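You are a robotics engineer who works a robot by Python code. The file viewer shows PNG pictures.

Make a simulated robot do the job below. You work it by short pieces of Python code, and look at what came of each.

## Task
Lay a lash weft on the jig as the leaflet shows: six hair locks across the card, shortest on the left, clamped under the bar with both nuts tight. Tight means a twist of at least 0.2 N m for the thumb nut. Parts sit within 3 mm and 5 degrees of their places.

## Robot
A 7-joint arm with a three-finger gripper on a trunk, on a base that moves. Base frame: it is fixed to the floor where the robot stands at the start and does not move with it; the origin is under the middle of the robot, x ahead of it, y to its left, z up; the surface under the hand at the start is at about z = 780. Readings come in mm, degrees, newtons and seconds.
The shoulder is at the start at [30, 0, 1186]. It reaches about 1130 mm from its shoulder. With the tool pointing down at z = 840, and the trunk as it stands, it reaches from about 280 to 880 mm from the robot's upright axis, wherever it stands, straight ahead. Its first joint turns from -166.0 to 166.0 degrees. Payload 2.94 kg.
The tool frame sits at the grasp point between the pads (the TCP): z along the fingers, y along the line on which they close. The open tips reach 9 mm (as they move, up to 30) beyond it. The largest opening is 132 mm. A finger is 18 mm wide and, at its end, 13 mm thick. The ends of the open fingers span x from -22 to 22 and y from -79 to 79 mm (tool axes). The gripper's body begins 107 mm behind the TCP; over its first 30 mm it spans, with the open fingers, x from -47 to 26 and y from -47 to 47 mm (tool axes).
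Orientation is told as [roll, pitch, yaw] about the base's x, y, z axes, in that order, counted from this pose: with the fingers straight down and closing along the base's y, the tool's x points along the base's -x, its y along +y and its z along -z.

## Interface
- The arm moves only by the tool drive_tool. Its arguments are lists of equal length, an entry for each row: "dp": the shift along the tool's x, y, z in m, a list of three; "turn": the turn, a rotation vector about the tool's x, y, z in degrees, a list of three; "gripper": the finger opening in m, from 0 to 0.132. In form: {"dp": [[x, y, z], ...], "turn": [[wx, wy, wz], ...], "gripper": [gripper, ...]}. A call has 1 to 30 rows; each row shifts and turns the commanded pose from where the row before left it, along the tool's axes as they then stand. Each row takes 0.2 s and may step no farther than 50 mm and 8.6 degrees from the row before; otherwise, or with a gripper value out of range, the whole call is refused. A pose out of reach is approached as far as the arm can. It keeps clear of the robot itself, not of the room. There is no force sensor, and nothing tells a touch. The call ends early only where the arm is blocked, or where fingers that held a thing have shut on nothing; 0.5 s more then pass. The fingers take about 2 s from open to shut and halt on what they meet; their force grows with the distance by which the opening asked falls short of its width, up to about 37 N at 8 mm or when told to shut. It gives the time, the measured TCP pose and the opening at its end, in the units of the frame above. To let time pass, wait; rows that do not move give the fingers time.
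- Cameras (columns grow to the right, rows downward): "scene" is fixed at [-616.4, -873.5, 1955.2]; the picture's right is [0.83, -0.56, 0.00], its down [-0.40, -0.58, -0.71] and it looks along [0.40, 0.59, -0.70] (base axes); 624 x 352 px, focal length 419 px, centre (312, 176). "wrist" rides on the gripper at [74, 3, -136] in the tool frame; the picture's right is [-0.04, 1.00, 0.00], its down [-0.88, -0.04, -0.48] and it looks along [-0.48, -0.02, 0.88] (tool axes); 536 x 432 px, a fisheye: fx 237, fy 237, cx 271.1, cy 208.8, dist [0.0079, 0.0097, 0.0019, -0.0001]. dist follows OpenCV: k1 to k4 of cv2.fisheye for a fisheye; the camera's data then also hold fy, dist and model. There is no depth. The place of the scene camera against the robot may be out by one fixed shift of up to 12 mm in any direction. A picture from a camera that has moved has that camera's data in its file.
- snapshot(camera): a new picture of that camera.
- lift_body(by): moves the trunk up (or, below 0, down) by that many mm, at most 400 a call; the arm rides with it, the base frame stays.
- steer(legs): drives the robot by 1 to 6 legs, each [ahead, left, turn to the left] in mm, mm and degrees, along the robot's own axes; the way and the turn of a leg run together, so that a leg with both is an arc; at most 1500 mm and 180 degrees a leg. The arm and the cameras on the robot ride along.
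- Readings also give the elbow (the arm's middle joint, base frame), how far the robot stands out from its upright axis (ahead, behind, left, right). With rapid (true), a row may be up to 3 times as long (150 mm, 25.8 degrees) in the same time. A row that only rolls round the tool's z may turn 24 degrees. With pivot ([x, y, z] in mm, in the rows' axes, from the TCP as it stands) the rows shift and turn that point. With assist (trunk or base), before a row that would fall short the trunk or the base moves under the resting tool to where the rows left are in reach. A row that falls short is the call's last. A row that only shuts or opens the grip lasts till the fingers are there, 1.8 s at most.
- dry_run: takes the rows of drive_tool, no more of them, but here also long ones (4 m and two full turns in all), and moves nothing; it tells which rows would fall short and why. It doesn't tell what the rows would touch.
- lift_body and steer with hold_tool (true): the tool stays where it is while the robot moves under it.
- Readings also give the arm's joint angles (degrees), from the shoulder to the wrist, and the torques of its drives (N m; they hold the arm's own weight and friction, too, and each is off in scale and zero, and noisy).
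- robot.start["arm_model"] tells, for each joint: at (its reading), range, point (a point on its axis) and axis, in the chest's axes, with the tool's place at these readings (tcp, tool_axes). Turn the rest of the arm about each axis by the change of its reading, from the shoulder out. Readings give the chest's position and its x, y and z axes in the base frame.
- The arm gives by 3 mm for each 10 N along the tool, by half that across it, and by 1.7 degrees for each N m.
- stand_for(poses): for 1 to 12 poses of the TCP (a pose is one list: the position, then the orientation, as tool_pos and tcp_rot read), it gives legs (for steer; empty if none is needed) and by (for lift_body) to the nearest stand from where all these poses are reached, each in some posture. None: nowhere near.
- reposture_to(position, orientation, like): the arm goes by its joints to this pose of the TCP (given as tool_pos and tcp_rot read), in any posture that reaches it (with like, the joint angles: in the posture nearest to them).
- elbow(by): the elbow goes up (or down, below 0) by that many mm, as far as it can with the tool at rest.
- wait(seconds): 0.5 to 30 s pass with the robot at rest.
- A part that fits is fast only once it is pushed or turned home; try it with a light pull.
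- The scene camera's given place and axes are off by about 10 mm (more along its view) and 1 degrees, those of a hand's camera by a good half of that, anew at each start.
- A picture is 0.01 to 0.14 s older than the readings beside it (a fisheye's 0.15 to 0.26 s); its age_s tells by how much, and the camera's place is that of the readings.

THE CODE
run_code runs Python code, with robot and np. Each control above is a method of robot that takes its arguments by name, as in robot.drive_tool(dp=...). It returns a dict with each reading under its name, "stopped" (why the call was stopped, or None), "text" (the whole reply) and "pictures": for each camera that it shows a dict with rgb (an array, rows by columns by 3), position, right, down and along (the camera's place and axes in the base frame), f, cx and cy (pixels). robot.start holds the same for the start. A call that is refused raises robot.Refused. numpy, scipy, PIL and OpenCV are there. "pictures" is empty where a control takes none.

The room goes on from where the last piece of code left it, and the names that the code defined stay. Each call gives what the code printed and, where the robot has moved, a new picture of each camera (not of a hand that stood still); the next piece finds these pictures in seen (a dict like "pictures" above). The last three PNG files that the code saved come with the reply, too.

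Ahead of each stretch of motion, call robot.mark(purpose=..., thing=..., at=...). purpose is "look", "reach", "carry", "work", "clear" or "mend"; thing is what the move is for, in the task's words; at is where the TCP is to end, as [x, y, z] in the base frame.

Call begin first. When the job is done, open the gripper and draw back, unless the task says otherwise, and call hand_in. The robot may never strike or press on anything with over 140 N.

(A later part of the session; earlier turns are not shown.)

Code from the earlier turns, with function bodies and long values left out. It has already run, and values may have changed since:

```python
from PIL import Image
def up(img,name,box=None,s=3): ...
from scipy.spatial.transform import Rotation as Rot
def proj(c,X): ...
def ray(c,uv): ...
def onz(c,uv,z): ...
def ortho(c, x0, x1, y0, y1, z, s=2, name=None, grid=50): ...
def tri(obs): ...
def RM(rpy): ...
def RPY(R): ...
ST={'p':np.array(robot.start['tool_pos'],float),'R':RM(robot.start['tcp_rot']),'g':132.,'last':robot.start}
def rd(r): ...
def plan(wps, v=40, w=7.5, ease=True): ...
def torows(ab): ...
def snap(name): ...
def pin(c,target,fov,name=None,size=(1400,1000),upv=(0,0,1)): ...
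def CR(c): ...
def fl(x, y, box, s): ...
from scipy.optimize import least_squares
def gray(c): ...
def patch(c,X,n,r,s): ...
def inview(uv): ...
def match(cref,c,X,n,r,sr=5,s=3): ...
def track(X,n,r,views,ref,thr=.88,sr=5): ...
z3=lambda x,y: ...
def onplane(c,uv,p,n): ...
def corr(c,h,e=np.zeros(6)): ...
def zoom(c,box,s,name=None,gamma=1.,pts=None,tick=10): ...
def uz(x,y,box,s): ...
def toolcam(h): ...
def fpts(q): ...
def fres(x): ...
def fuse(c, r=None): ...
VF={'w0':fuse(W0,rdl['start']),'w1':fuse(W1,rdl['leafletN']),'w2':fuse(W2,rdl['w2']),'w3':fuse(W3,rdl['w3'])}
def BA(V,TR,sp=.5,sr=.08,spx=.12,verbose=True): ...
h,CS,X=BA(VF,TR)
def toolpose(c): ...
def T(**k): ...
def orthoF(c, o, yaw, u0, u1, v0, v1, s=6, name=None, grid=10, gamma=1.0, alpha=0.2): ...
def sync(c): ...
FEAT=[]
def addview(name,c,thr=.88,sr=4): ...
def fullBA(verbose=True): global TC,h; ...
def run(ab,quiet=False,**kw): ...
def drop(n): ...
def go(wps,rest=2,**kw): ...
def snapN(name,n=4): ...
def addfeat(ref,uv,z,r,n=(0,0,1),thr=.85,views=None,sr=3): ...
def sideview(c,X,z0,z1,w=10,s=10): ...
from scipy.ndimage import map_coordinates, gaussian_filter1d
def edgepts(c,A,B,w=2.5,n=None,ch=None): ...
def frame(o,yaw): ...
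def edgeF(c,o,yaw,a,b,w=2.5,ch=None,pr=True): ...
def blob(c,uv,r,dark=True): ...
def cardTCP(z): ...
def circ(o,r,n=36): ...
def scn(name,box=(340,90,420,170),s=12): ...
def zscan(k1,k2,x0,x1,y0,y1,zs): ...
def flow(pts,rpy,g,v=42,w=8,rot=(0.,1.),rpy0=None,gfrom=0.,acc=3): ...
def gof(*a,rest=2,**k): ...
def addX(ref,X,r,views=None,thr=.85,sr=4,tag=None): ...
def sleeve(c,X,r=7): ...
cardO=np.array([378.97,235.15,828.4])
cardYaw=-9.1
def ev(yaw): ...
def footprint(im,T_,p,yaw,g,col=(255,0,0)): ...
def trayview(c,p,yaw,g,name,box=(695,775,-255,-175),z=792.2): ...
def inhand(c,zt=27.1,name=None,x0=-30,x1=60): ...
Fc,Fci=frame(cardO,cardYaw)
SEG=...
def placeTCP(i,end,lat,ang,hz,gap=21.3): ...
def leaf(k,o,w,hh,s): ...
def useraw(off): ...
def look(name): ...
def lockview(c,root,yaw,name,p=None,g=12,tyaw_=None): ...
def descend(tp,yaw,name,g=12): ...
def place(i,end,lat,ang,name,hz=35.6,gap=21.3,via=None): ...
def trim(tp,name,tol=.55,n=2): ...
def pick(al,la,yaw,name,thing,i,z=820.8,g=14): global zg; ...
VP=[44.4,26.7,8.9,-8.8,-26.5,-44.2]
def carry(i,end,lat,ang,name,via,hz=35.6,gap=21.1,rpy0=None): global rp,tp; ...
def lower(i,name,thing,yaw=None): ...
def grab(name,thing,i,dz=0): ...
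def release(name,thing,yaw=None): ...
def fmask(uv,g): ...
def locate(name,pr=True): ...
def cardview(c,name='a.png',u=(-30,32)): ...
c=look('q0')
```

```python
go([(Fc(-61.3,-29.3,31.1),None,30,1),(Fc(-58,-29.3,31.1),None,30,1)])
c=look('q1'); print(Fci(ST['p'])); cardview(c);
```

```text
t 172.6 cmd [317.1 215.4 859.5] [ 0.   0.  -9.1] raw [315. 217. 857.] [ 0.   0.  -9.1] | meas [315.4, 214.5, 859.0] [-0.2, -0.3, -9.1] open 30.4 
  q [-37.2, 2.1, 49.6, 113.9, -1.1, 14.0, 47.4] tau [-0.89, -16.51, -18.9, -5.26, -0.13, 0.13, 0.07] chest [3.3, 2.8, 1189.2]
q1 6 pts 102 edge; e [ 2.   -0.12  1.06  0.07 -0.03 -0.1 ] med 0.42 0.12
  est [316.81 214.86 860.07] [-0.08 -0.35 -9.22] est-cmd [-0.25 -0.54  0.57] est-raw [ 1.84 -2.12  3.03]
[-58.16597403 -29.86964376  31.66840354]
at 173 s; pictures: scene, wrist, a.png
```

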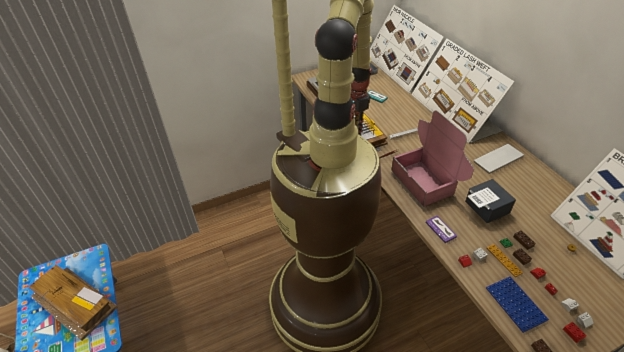

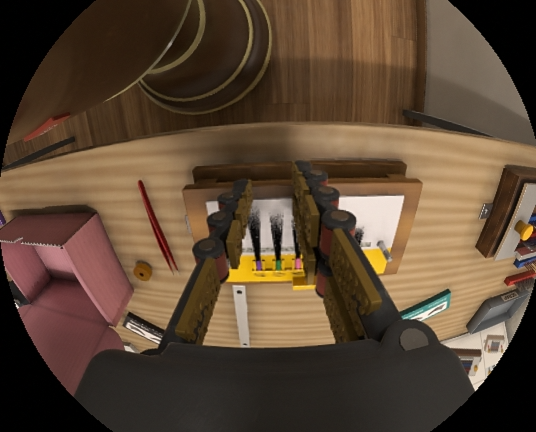

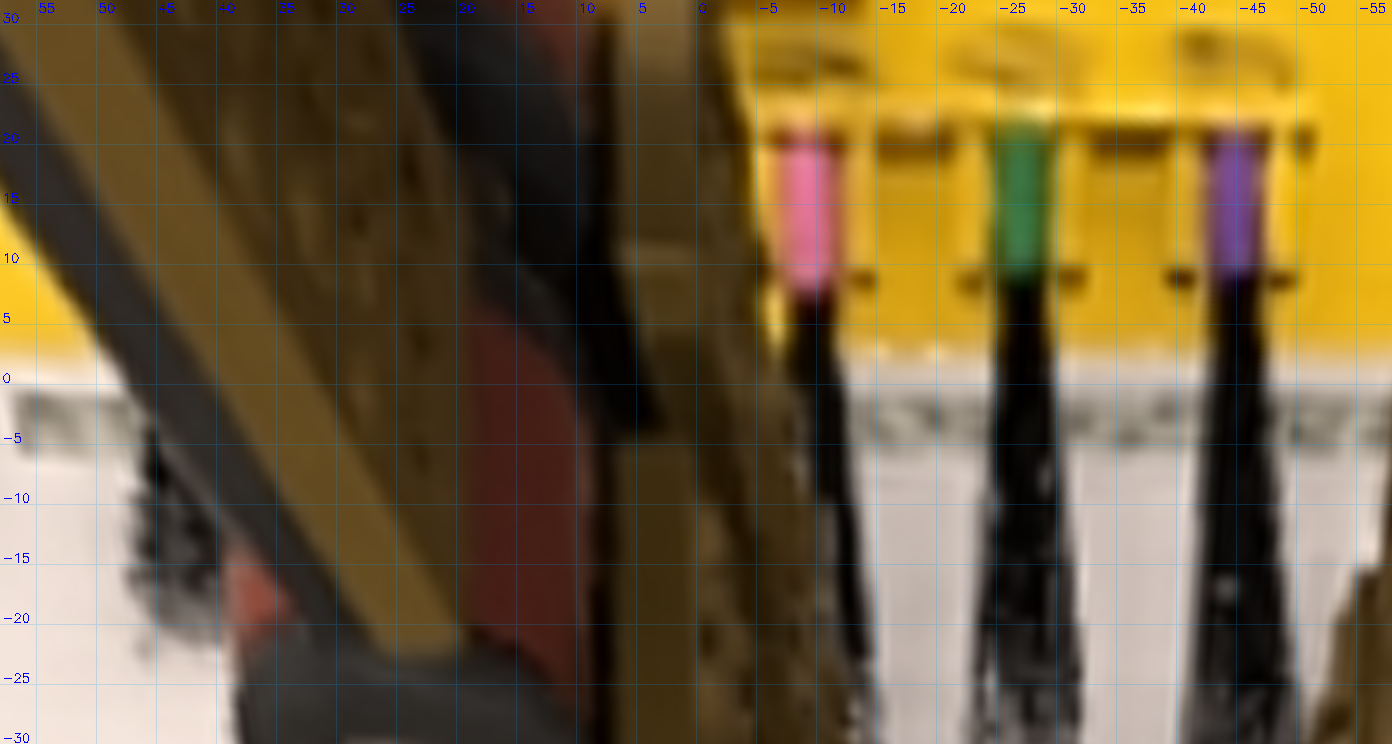

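```python
def rootu(c,i):
    us=np.arange(0,18,.1); img=np.asarray(c['rgbf'],float).max(2)
    pr=np.mean([map_coordinates(img,proj(c,np.array([Fc(u,VP[i]+d,4.3) for u in us]))[:,::-1].T,order=3) for d in(-.6,0,.6)],0)
    lo=pr[:35].mean(); hi=pr[125:].mean(); return us[35+np.argmax(pr[35:]>(lo+hi)/2)]
print([[round(rootu(CS[k],i),1) for i in(3,4,5)] for k in('pur','q0','q1')],[round(rootu(CS['pgr'],i),1) for i in range(5)])
def push(i,v,name,umax):
    for j in range(5):
        u=Fci(ST['p'])[0]; r0=rootu(c_now[0],i)
        if r0>8.2 or u>umax: break
        go([(Fc(u+min(2,9.0-r0),v,31.1),None,30,1)]); c_now[0]=look(name+str(j)); print(Fci(ST['p']),'root',rootu(c_now[0],i))
    cardview(c_now[0])
c_now=[c]; push(3,-29.5,'q2',-52)
```

```text
[[np.float64(7.6), np.float64(9.2), np.float64(9.1)], [np.float64(7.6), np.float64(9.2), np.float64(9.1)], [np.float64(7.8), np.float64(9.3), np.float64(9.4)]] [np.float64(7.3), np.float64(7.7), np.float64(9.6), np.float64(7.3), np.float64(8.7)]
t 173.5 cmd [318.1 215.  859.5] [ 0.   0.  -9.1] raw [316.2 217.2 856.5] [ 0.   0.  -9.1] | meas [316.8, 216.3, 858.9] [-0.2, -0.3, -9.1] open 30.4 
  q [-37.2, 2.2, 49.6, 113.8, -1.1, 14.1, 47.4] tau [-0.74, -16.95, -19.15, -5.21, -0.1, 0.14, 0.04] chest [3.3, 2.8, 1189.2]
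q20 6 pts 102 edge; e [ 1.96 -1.08  0.77  0.04 -0.02 -0.09] med 0.58 0.12
  est [318.09 215.27 859.75] [-0.12 -0.29 -9.2 ] est-cmd [0.04 0.23 0.25] est-raw [ 1.87 -1.89  3.28]
[-56.96650081 -29.26252635  31.34990541] root 9.3
at 174 s; pictures: scene, wrist, a.png
```

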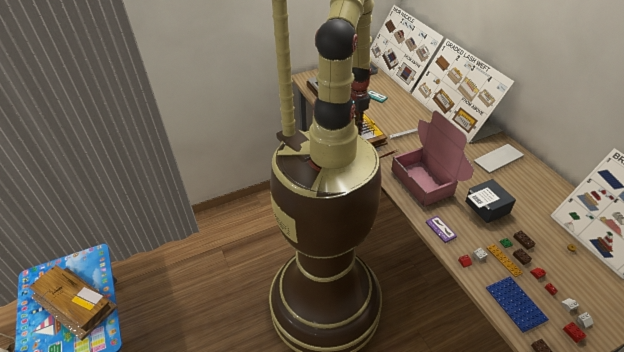

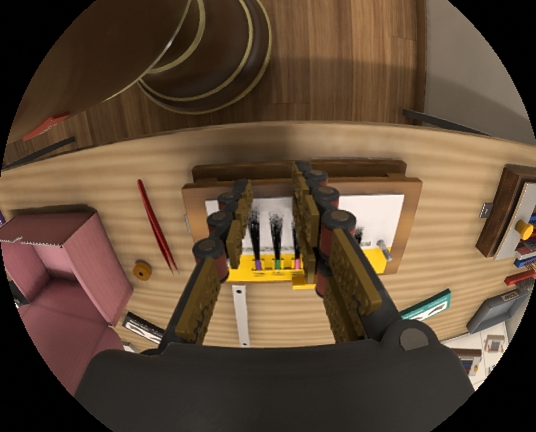

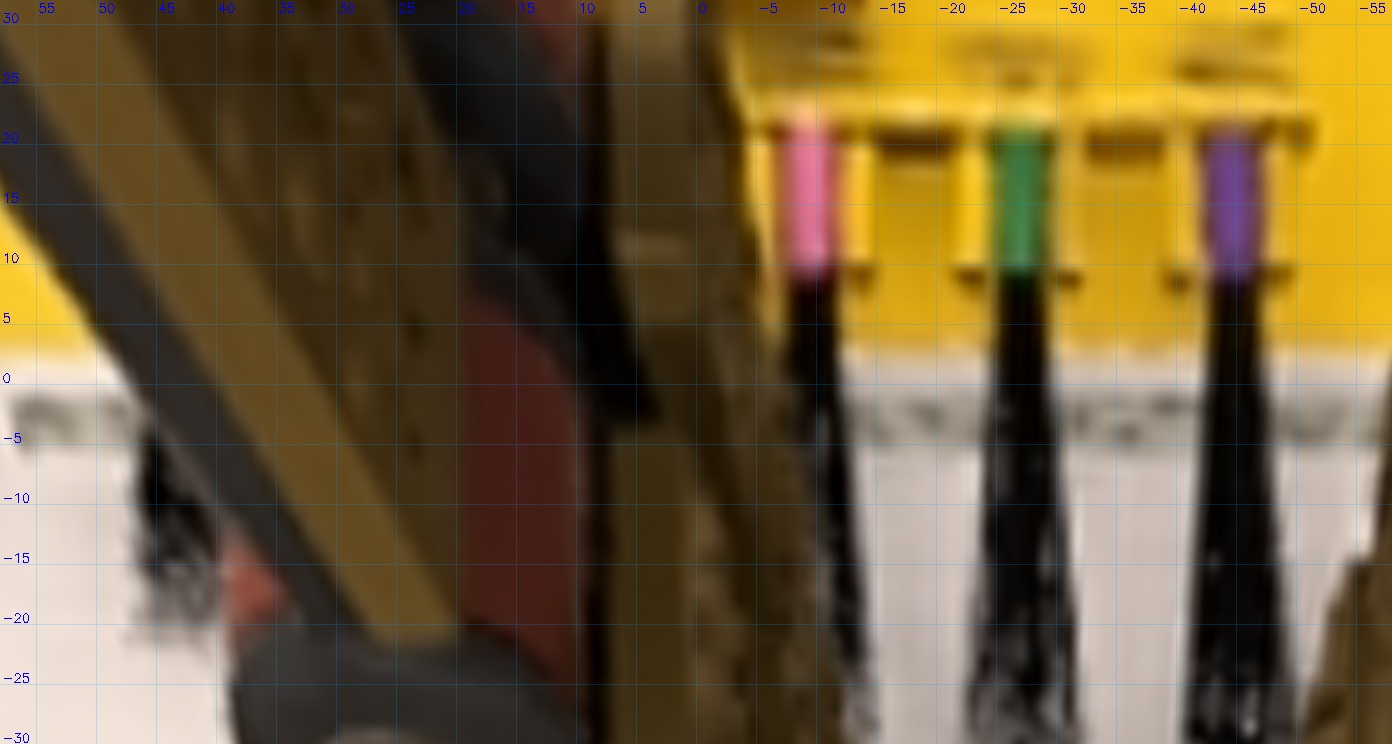

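```python
robot.mark(purpose='work',thing='35 mm hair lock',at=Fc(-47,8.5,31.3).round(1).tolist())
go([(Fc(-60,-28.5,32.3),None,30,3),(Fc(-59,-12,33),None,30,9),(Fc(-53,8.5,32.3),None,30,9),(Fc(-51,8.5,31.4),None,30,2),(Fc(-47.2,8.5,31.3),None,30,1.3)])
c=look('q3'); print(Fci(ST['p']),[rootu(c,i) for i in(1,2,3)]); cardview(c,'b.png')
if 8.6<rootu(c,1)<10.3:
    du=Fci(ST['p'])[0]+(9.4-rootu(c,1))
    robot.mark(purpose='work',thing='30 mm hair lock',at=Fc(-42,26,31.3).round(1).tolist())
    go([(Fc(-50.5,9.5,32.3),None,30,3.5),(Fc(-48,26,32.3),None,30,9),(Fc(-46,26,31.4),None,30,2),(Fc(du+4.9,26,31.3),None,30,1.3)])
    c=look('q4'); print(Fci(ST['p']),[rootu(c,i) for i in(0,1,2)]); cardview(c)
```

```text
t 176.4 cmd [333.7 251.  859.7] [ 0.   0.  -9.1] raw [331.8 252.9 856.4] [ 0.   0.  -9.1] | meas [331.7, 250.8, 859.0] [-0.2, -0.3, -9.1] open 30.4 
  q [-39.9, 5.4, 48.2, 109.3, -0.9, 16.8, 50.0] tau [-0.92, -18.97, -19.83, -5.53, -0.14, 0.06, 0.06] chest [3.5, 3.2, 1189.2]
q3 8 pts 103 edge; e [ 2.09 -0.15 -0.01  0.05  0.01 -0.1 ] med 0.53 0.12
  est [333.74 250.13 859.11] [-0.1  -0.28 -9.25] est-cmd [ 0.03 -0.88 -0.59] est-raw [ 1.9  -2.77  2.7 ]
[-47.02985628   7.63431294  30.71215271] [np.float64(8.3), np.float64(9.4), np.float64(8.9)]
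at 176 s; pictures: scene, wrist, b.png
```

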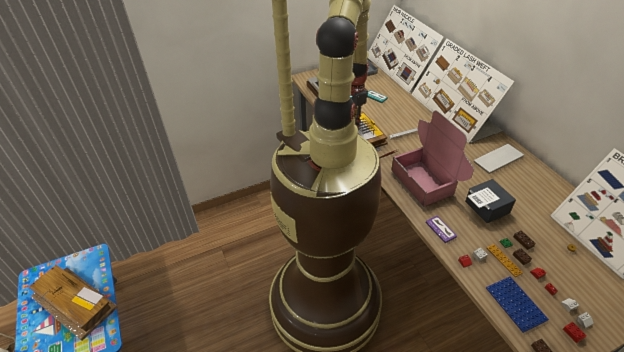

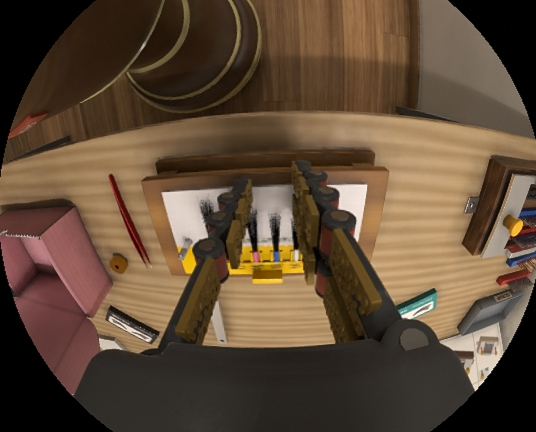

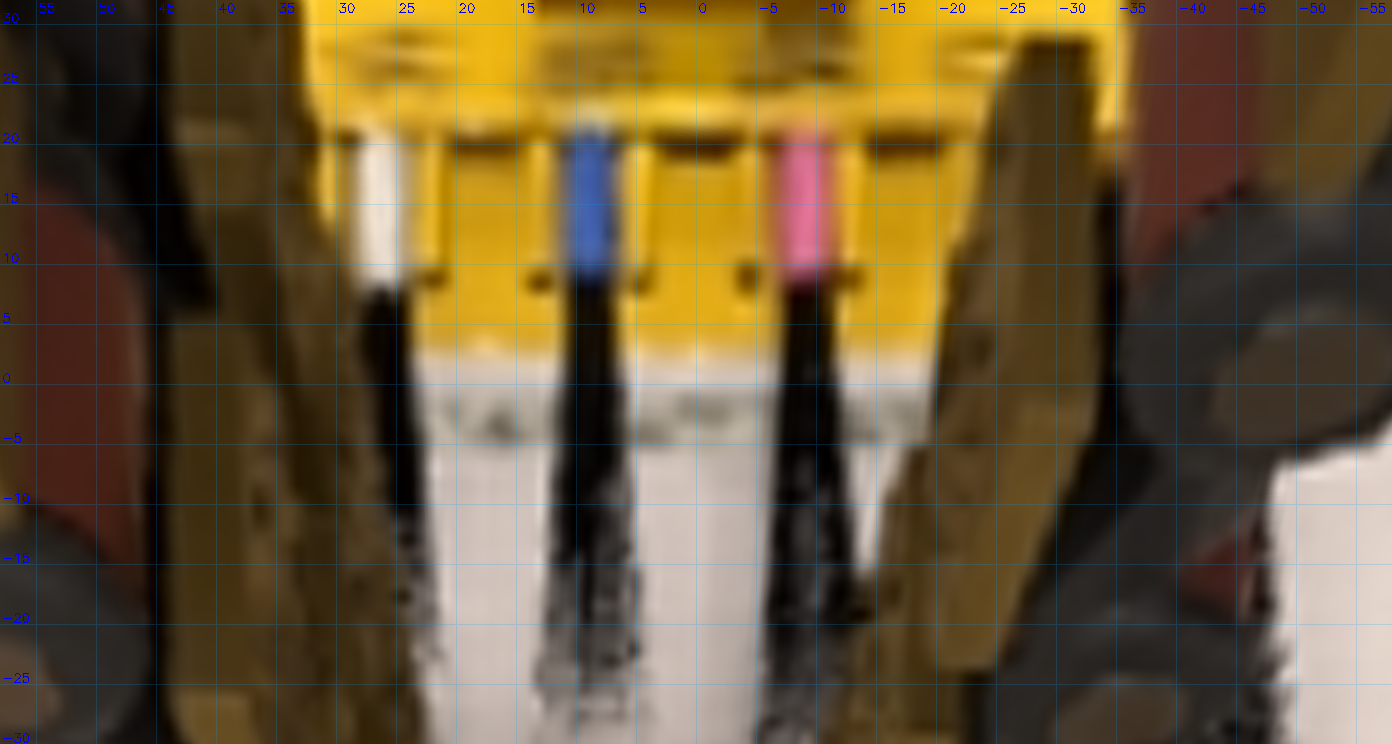

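```python
go([(Fc(-46.3,7.9,31),None,30,1)],rest=0,quiet=True)
robot.mark(purpose='work',thing='30 mm hair lock',at=Fc(-41.3,26,31.1).round(1).tolist())
go([(Fc(-50,9.5,32.3),None,30,4.5),(Fc(-48,26,32.3),None,30,9),(Fc(-45.5,26,31.2),None,30,2.8),(Fc(-41.3,26,31.1),None,30,1.4)])
c=look('q4'); print(Fci(ST['p']),[rootu(c,i) for i in(0,1,2)]); cardview(c)
# bar
bO=np.array([529.3,127.3,792.2]); bY=-12.87
for k in('p4','p5','ppr','pbr'):
    print(k,np.round([edgeF(CS[k],bO,bY,a,b,pr=False) for a,b in[((-78,8),(20,8)),((-78,-8),(20,-8)),((-82,6),(-82,-6))]],2).tolist())
Image.fromarray(np.hstack([orthoF(CS[k],bO,bY,-95,95,-22,22,6) for k in('w1','w2','w4','p5','ppr','l0')])).save('b.png')
zoom(CS['w4'],(135,250,290,315),10,'c.png');
```

```text
t 179.0 cmd [342.3 267.4 859.5] [ 0.   0.  -9.1] raw [340.4 270.1 856.8] [ 0.   0.  -9.1] | meas [340.6, 268.8, 858.3] [-0.2, -0.3, -9.1] open 30.4 
  q [-41.0, 7.1, 47.3, 106.9, -0.9, 18.3, 51.0] tau [-0.78, -19.81, -20.1, -5.79, -0.1, 0.07, 0.02] chest [3.1, 4.2, 1187.4]
q4 5 pts 120 edge; e [ 1.46 -0.58  0.5   0.04 -0.07 -0.07] med 0.53 0.21
  est [342.74 267.58 859.06] [-0.09 -0.35 -9.21] est-cmd [ 0.44  0.22 -0.44] est-raw [ 2.34 -2.54  2.26]
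[-40.90287013  26.29038687  30.66148589] [np.float64(9.4), np.float64(9.1), np.float64(9.600000000000001)]
p4 [[8.57, -12.84], [-7.14, -13.12], [-81.53, -12.62]]
p5 [[8.48, -12.98], [-7.2, -13.17], [-81.14, -13.16]]
ppr [[8.8, -13.1], [-7.01, -13.01], [-81.52, -12.72]]
pbr [[8.2, -13.56], [-7.07, -12.76], [-81.82, -12.88]]
at 179 s; pictures: scene, wrist, a.png, b.png, c.png
```

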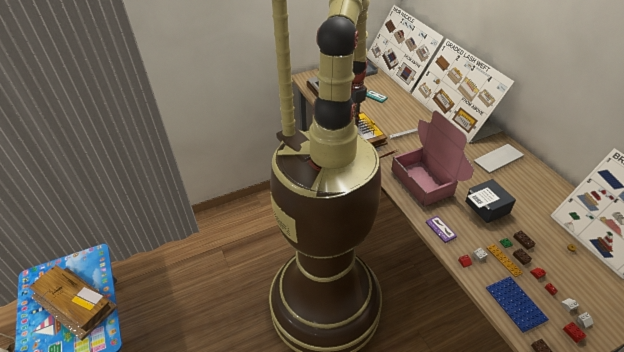

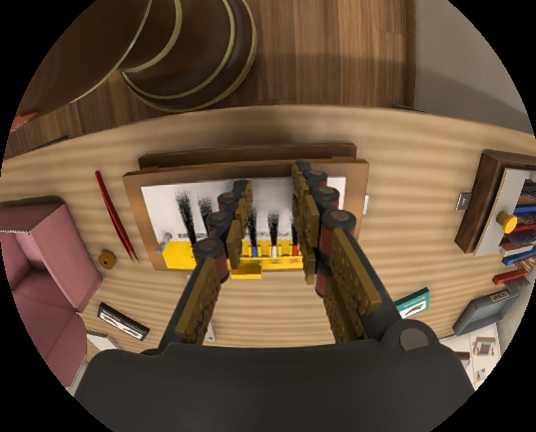

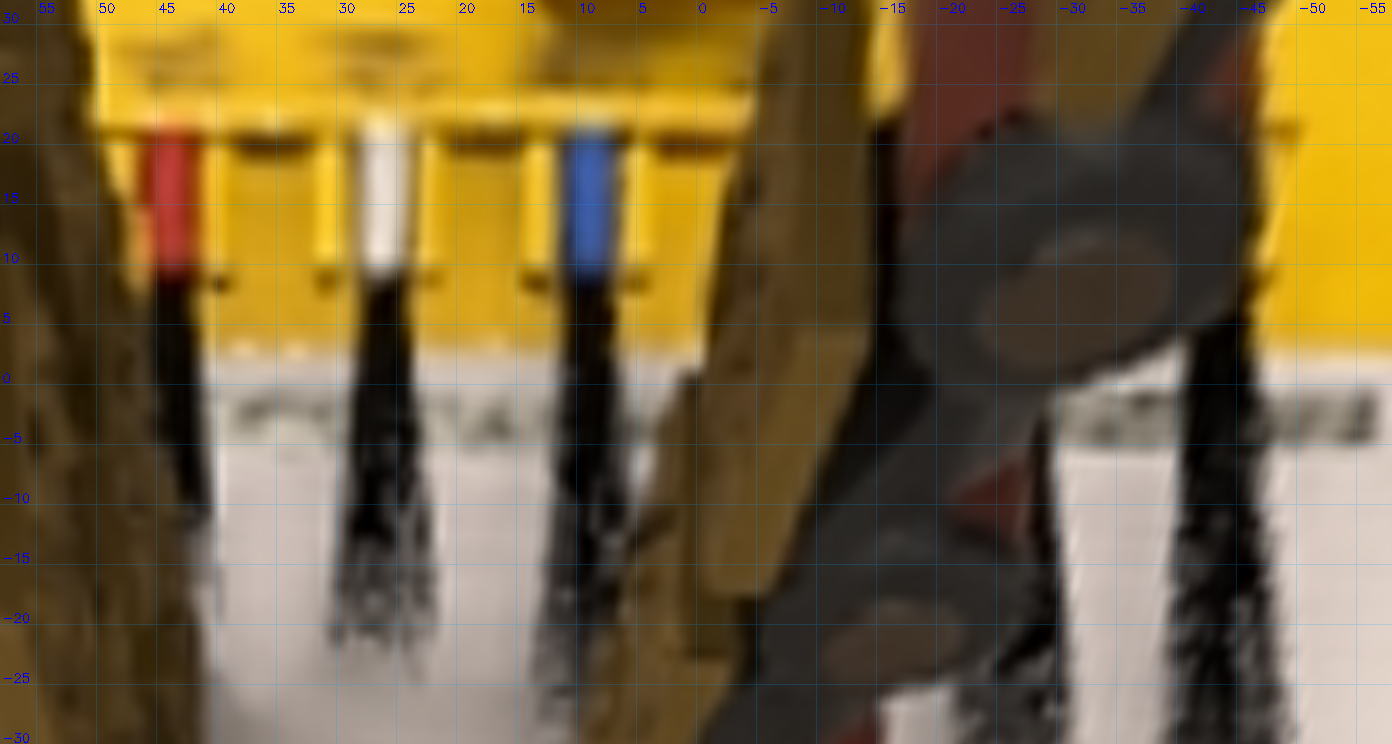

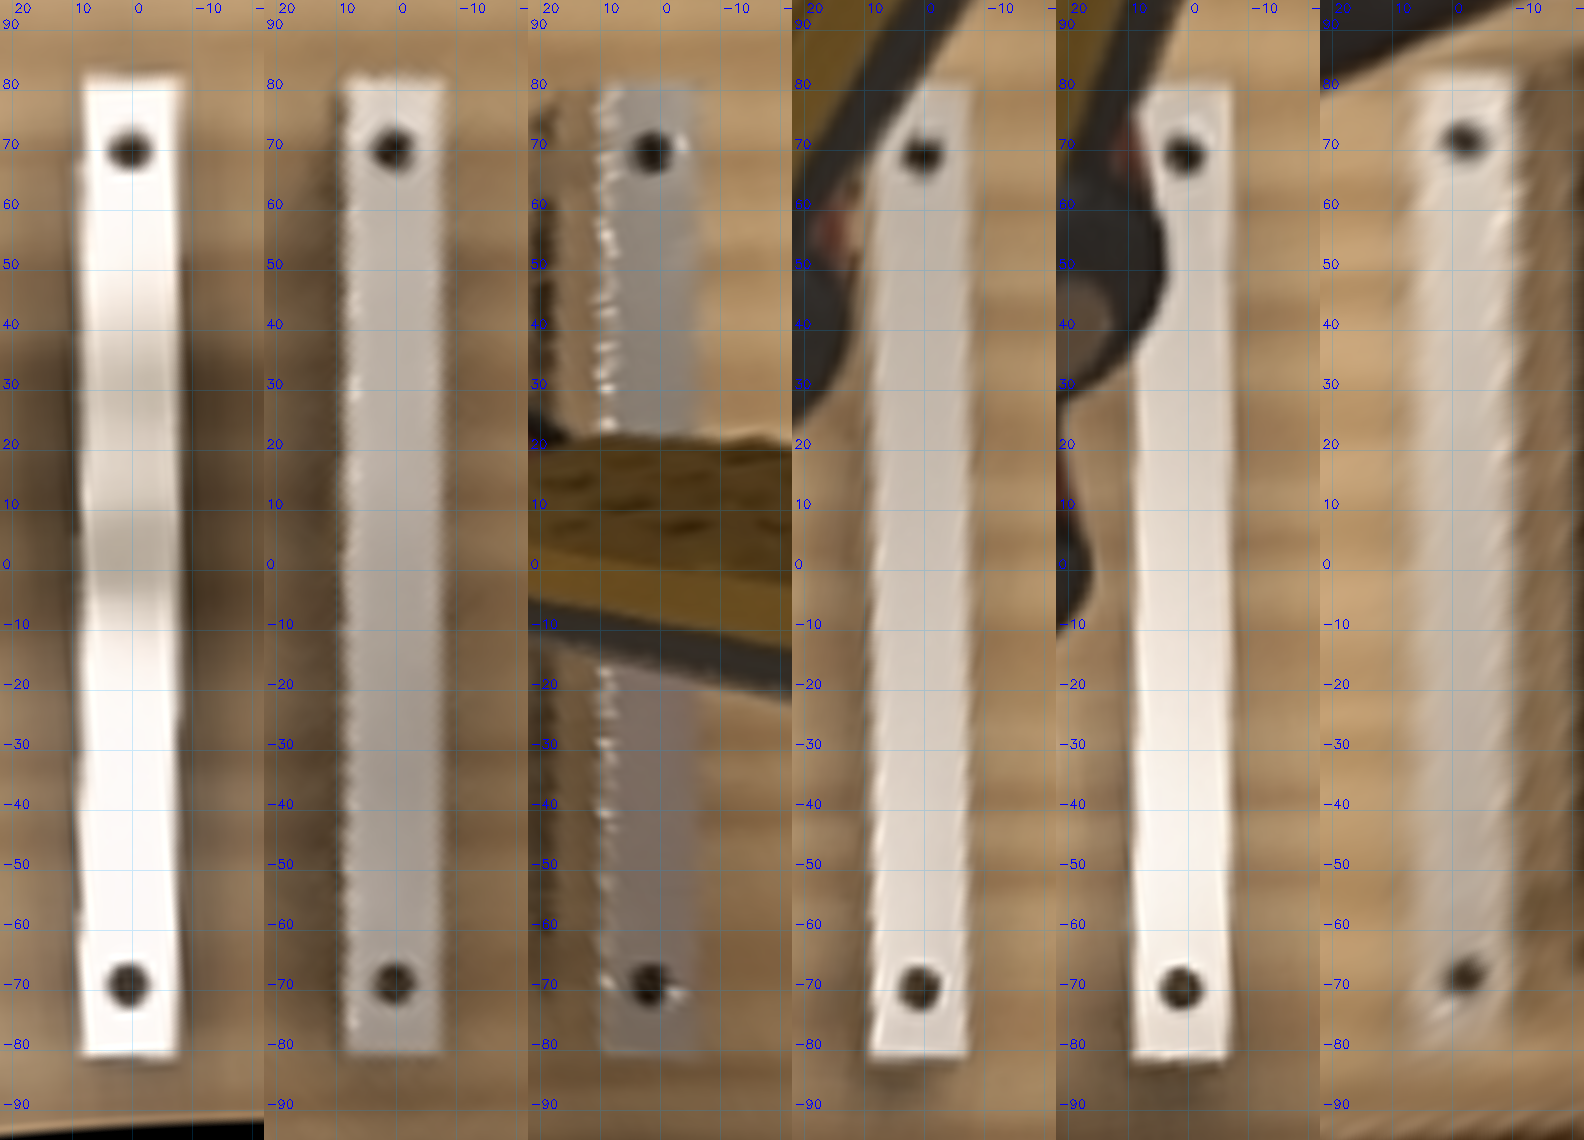

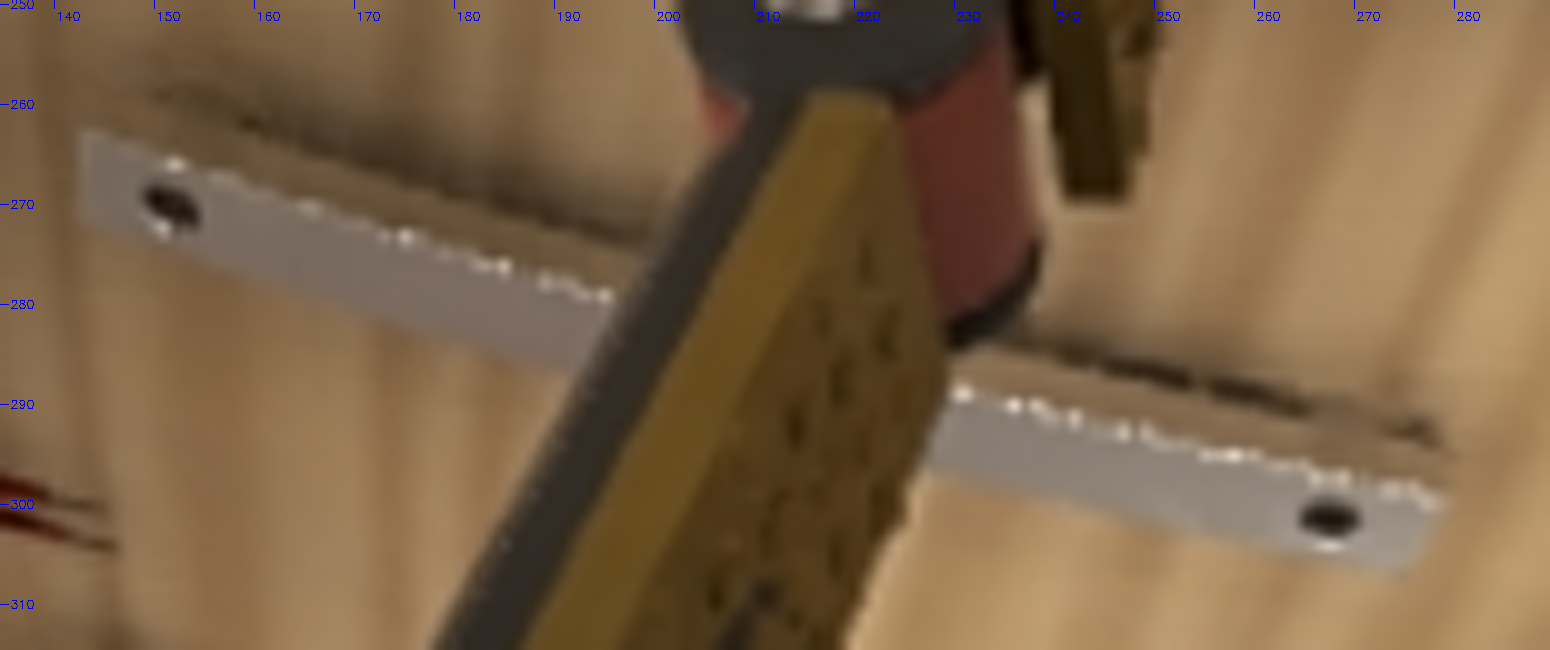

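```python
bO=np.array([529.4,127.9,791.7]); bY=-13.0; Fb,Fbi=frame(bO,bY)
robot.mark(purpose='reach',thing='bar',at=[529.4,127.9,814.5])
go([(Fc(-44,26,32.5),None,30,4)],rest=0,quiet=True)
gof([Fc(-46,24,70),Fc(10,-10,88),Fc(85,-45,76)],(0,0,bY),30,v=30,rest=3)
c=look('p6'); orthoF(c,cardO+[0,0,3],cardYaw,-52,45,-65,65,11,'a.png',gamma=1,grid=5)
useraw((-.5,-1,2.5))
gof([Fb(-4,1,95),Fb(0,0,42)],(0,0,bY),30,v=25,rest=3)
c=look('b0'); print(Fbi(ST['p'])); orthoF(c,bO,bY,-95,95,-40,40,6,'b.png');
```

```text
t 182.0 cmd [455.8 177.3 904.4] [  0.   0. -13.] raw [453.4 179.8 902.1] [  0.   0. -13.] | meas [454.4, 179.0, 906.4] [-0.2, -0.3, -13.1] open 30.4 
  q [-22.8, 7.7, 42.1, 102.7, -0.7, 27.1, 36.6] tau [-0.68, -21.37, -21.71, -7.72, -0.11, 0.09, 0.01] chest [4.7, 3.3, 1188.0]
p6 36 pts 245 edge; e [ 0.35 -0.26 -0.42 -0.04 -0.08 -0.02] med 0.1 0.16
  est [454.83 178.51 906.16] [ -0.25  -0.39 -13.14] est-cmd [-0.95  1.24  1.76] est-raw [ 1.39 -1.31  4.01]
t 184.3 cmd [529.4 127.9 833.7] [  0.   0. -13.] raw [529.9 128.9 831.2] [  0.   0. -13.] | meas [529.3, 127.6, 836.2] [-0.2, -0.3, -13.1] open 30.4 
  q [-14.4, 20.4, 42.7, 91.8, -0.8, 24.6, 28.2] tau [-0.6, -25.14, -22.49, -7.74, -0.07, 0.17, 0.02] chest [4.7, 2.5, 1189.9]
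b0 27 pts 45 edge; e [-1.18 -0.42  0.35  0.15  0.05 -0.09] med 0.15 0.17
  est [528.07 127.07 837.08] [ -0.17  -0.24 -13.13] est-cmd [-1.33 -0.83  3.38] est-raw [-1.83 -1.83  5.88]
[-1.10736781 -1.10704404 45.38496686]
at 184 s; pictures: scene, wrist, a.png, b.png
```

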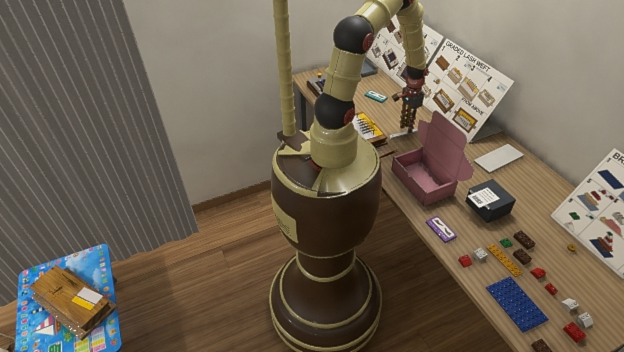

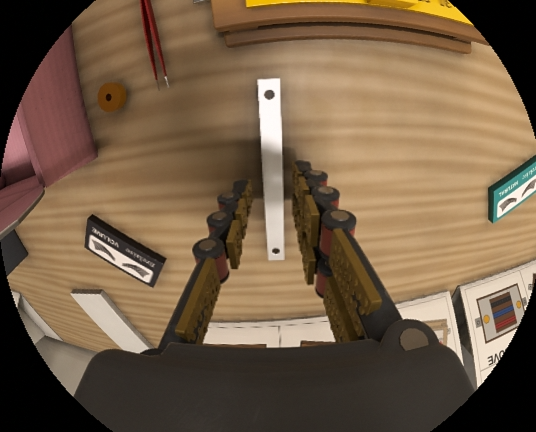

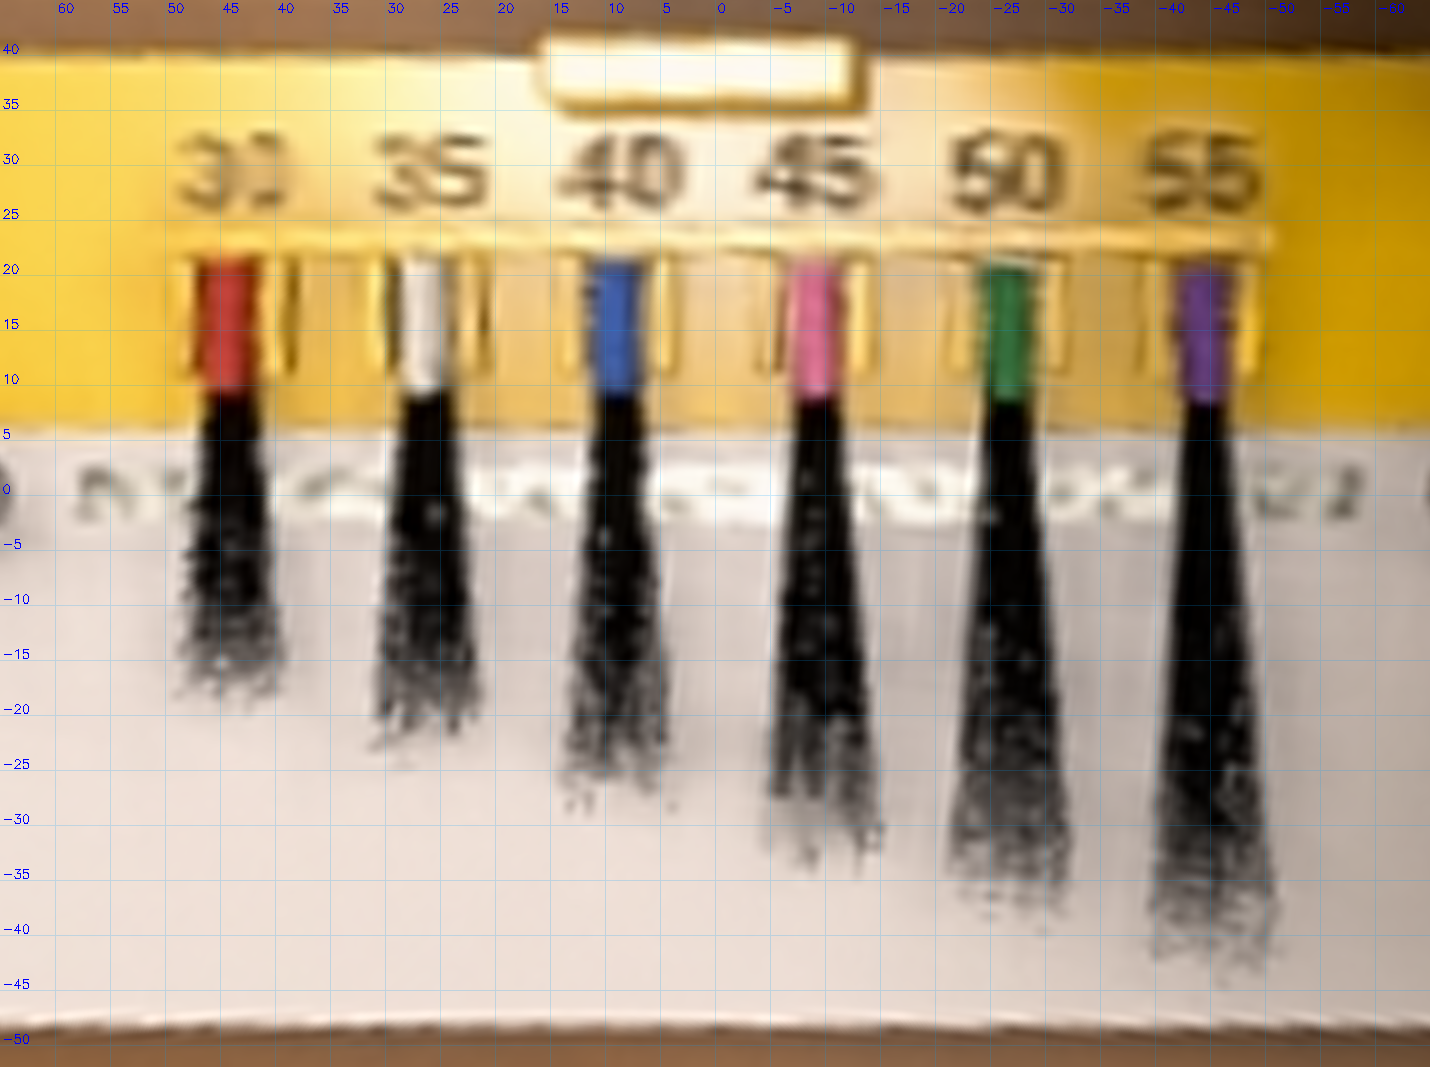

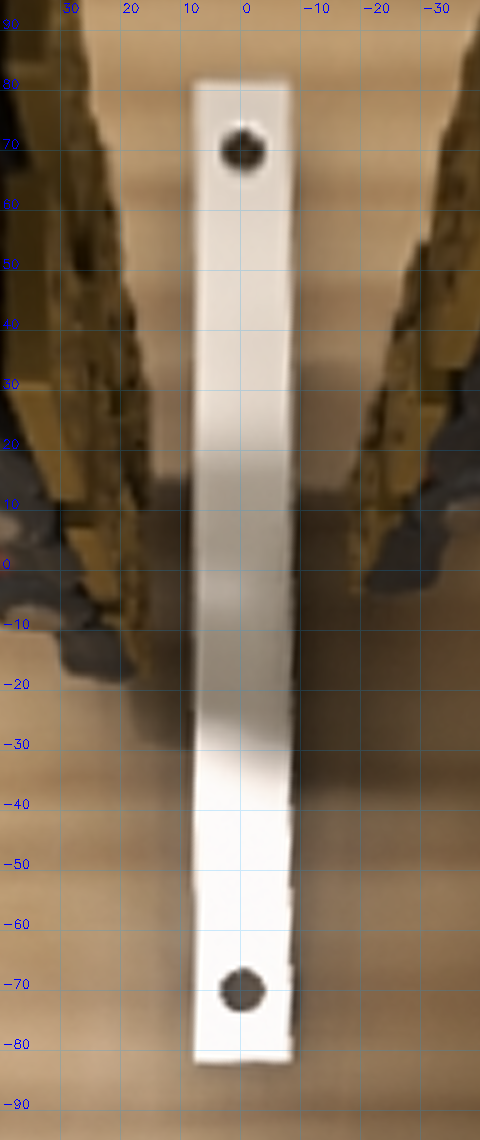

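```python
for f in FEAT:
    if abs(Fbi(f['X'])[1])<10 and abs(Fbi(f['X'])[0])<90: f['live']=False
t=Fb(0,-.3,22.4)
go([(t+[0,0,5],(0,0,bY),30,6),(t,None,30,2.5),(t,None,30),(t,None,0)],rest=1)
c=look('b1'); print(Fbi(ST['p']))
pb,Rb=toolpose(c)
HB=[]
for s_,r_ in((-1,5),(1,3.3)):
    u,ax,pts=blob(c,proj(c,Fb(70*s_,Fbi(ST['p'])[1])),r_); q=onz(c,pts,791.7); print(u,ax,Fbi(q.mean(0)),np.linalg.norm(q-q.mean(0),axis=1).mean()*2); HB.append(Rb.T@(onz(c,u,791.7)-pb))
print(HB)
zoom(c,(220,70,320,280),5,'a.png')
# stud tips
rows=[]
for v in(69.3,-69.3):
    rows.append(np.hstack([orthoF(CS[k],Fc(0,v,850.3-828.4),cardYaw,-8,8,-8,8,12,grid=4,gamma=1.5) for k in('w13','p0','p4','p5','pbr','ppr','pgr','p6')]))
Image.fromarray(np.vstack(rows)).save('b.png')
for k in('w13','p0','p4','p5','pbr','ppr','pgr','p6'): print(k,Fci(CS[k]['position']).round(0))
```

```text
t 187.1 cmd [529.3 127.6 814.1] [  0.   0. -13.] raw [531.2 129.4 808.2] [  0.   0. -13.] | meas [531.2, 127.4, 812.4] [-0.3, -0.3, -13.1] open 15.8 
  q [-14.3, 23.1, 43.4, 90.2, -1.0, 23.0, 28.2] tau [-0.5, -26.21, -22.27, -7.27, -0.04, 0.22, 0.01] chest [4.9, 2.5, 1189.9]
b1 15 pts 0 edge; e [-1.03 -0.68  0.36  0.09 -0.01  0.01] med 0.13 None
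  est [530.77 126.25 812.75] [ -0.23  -0.29 -13.09] est-cmd [ 1.44 -1.35 -1.35] est-raw [-0.39 -3.18  4.54]
[ 1.71015576 -1.29537508 21.05434238]
[266.95825195  91.58464813] (11.26916790008545, 11.785357475280762) [-69.47423971  -1.46377497  -0.        ] 7.264134810452234
[274.40649414 265.52056885] (5.092164993286133, 8.220711708068848) [69.87513981 -1.74029392 -0.        ] 6.467393479501074
[array([71.28633681, -0.20447599, 20.69300077]), array([-68.04282898,  -0.24737074,  21.40187815])]
w13 [ 39.  73. 180.]
p0 [-60.  48. 195.]
p4 [ 12.  26. 211.]
p5 [ 11.  28. 211.]
pbr [ 17.  31. 209.]
ppr [ 12. -22. 207.]
pgr [ 11. -38. 210.]
p6 [ 12. -36. 210.]
at 187 s; pictures: scene, wrist, a.png, b.png
```

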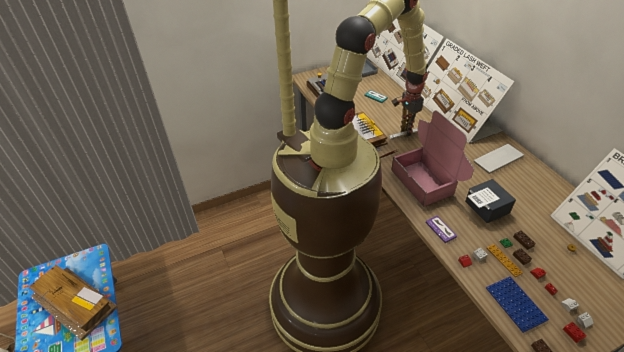

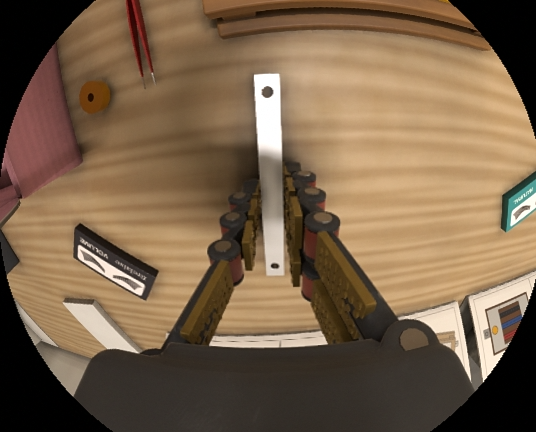

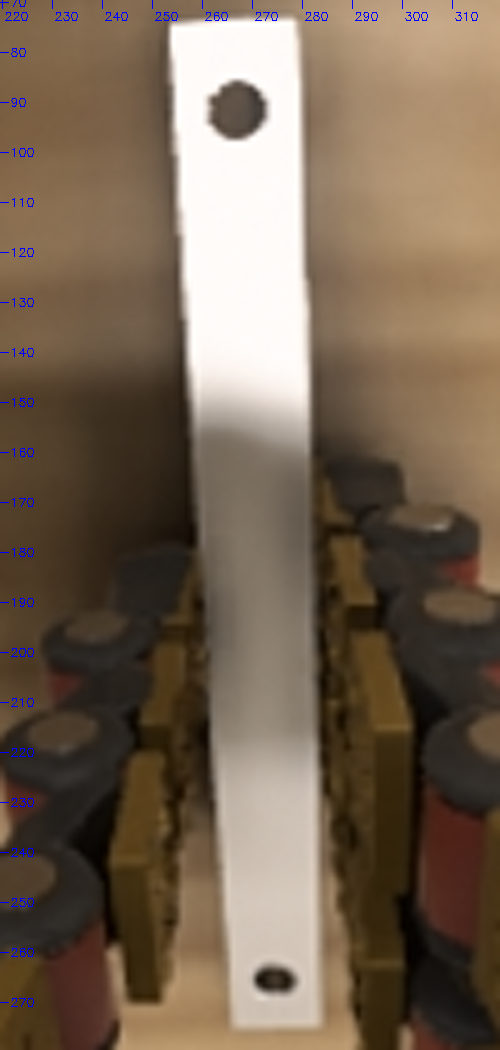

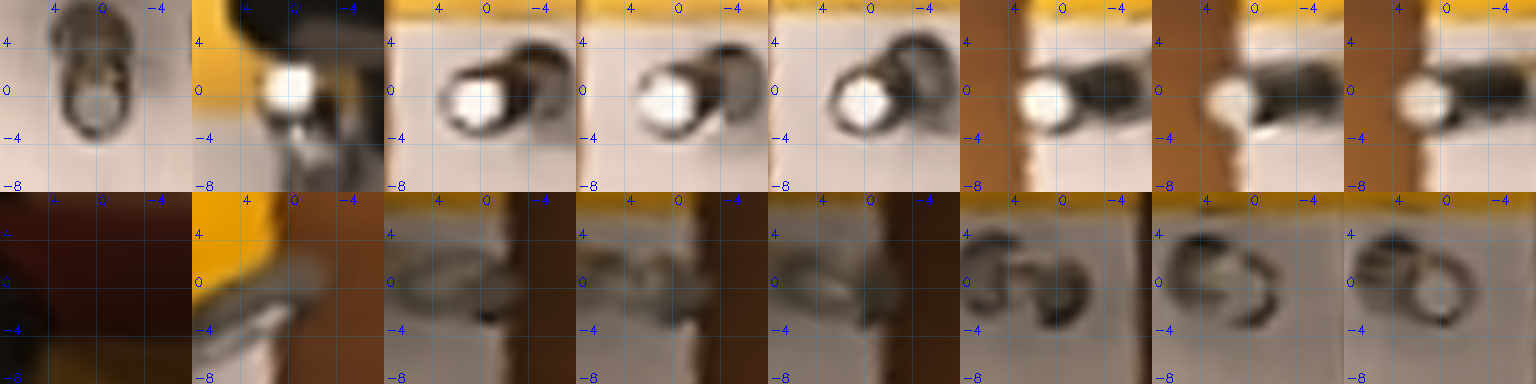

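```python
SLt=Fc(-.3,69.2,23.9); SRt=Fc(-.1,-69.1,23.9)
Rt=RM((0,0,-99.02))@Rot.from_rotvec([0,np.radians(-.15),0]).as_matrix()
def barTCP(z): return np.r_[SLt[:2],z]-Rt@HB[0]
print(barTCP(870),barTCP(870)+Rt@HB[1],SRt)
robot.mark(purpose='carry',thing='bar',at=barTCP(846).round(1).tolist())
p=ST['p'].copy(); go([(p+[0,0,5],None,0,5)],rest=0,quiet=True)
useraw((1.2,-2,3))
gof([p+[0,0,75],(480,165,925),barTCP(905),barTCP(871)],RPY(Rt),0,v=25,rot=(.22,.85),rest=4)
c=look('b2')
def barcheck(c):
    R=ST['Rm']; print('holes-studs (card axes)',[(Fci(ST['p']+R@HB[i])-Fci(S)).round(2) for i,S in enumerate((SLt,SRt))])
    a=zoom(c,(252,77,282,107),20,None,.7,proj(c,circ(SLt,2.1,16)),tick=5); b=zoom(c,(190,40,350,300),4,None,1)
    im=np.zeros((1040,1240,3),np.uint8); im[:600,:600]=a; im[:,600:]=b; im[600:1040,:600]=zoom(c,(260,255,290,277),20,None,.7,tick=5); Image.fromarray(im).save('a.png')
barcheck(c)
```

```text
[378.6525766  233.14338392 890.87955684] [367.73181525 165.92567057 869.65588754] [367.94253617 166.93552176 852.3       ]
t 192.6 cmd [378.7 233.1 891.9] [  0.   -0.2 -99. ] raw [377.5 235.1 888.9] [  0.   -0.2 -99. ] | meas [377.0, 234.5, 892.4] [-0.1, -0.1, -99.2] open 15.8 
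  q [-34.0, 4.7, 44.8, 107.5, -0.1, 23.1, 133.3] tau [-0.72, -19.3, -21.05, -7.27, -0.1, 0.18, 0.02] chest [3.6, 3.6, 1188.5]
b2 31 pts 141 edge; e [ 0.71 -1.24 -0.22  0.03  0.02  0.01] med 0.03 0.15
  est [377.7  233.37 892.7 ] [ -0.15  -0.13 -99.15] est-cmd [-0.95  0.23  0.82] est-raw [ 0.25 -1.77  3.82]
holes-studs (card axes) [array([-0.86,  0.08, 19.54]), array([-1.24, -0.95, 19.15])]
at 193 s; pictures: scene, wrist, a.png
```

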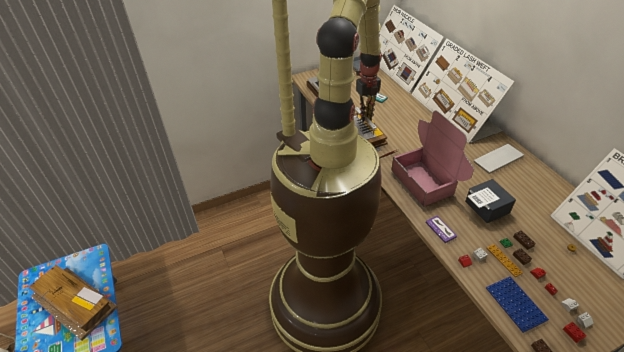

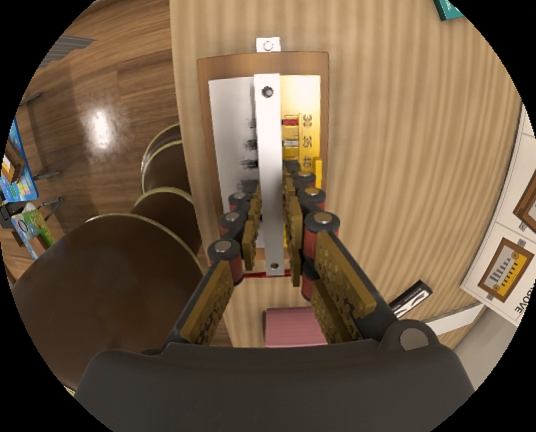

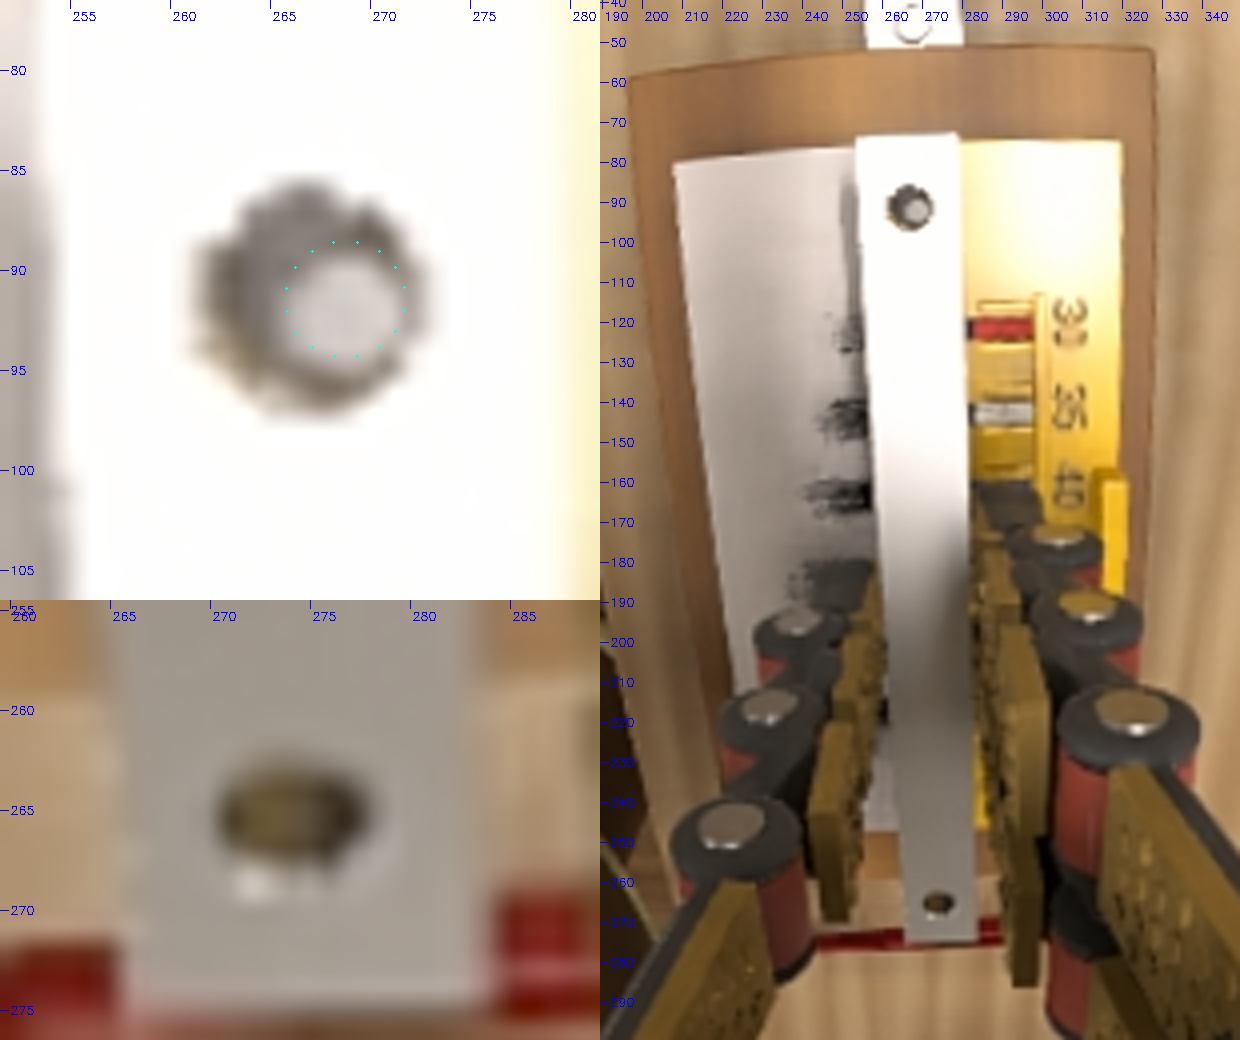

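```python
S_=onz(c,np.array([268.6,92.2]),852.3); print(Fci(S_)); SLt=(S_*2+SLt)/3
Rt2=Rot.from_euler('z',.12,degrees=True).as_matrix()@Rt
go([(barTCP(868),Rt2,0,2),(barTCP(862),Rt2,0,1.5)])
c=look('b3'); barcheck(c)
```

```text
[-0.45597436 68.682474   23.9       ]
t 194.3 cmd [378.5 232.8 882.9] [  0.   -0.2 -98.9] raw [378.2 234.6 879.1] [  0.   -0.2 -98.9] | meas [378.5, 234.8, 882.4] [-0.1, -0.1, -99.2] open 15.8 
  q [-33.9, 5.8, 45.4, 106.9, -0.1, 22.0, 133.1] tau [-0.16, -20.02, -20.77, -6.8, 0.04, 0.13, -0.03] chest [3.6, 3.6, 1188.5]
b3 29 pts 149 edge; e [ 1.11 -1.59  0.12  0.03 -0.01  0.04] med 0.05 0.15
  est [378.77 232.89 882.22] [ -0.13  -0.12 -99.14] est-cmd [ 0.28  0.07 -0.66] est-raw [ 0.53 -1.7   3.16]
holes-studs (card axes) [array([0.37, 0.13, 9.08]), array([-0.08, -1.25,  8.66])]
at 194 s; pictures: scene, wrist, a.png
```

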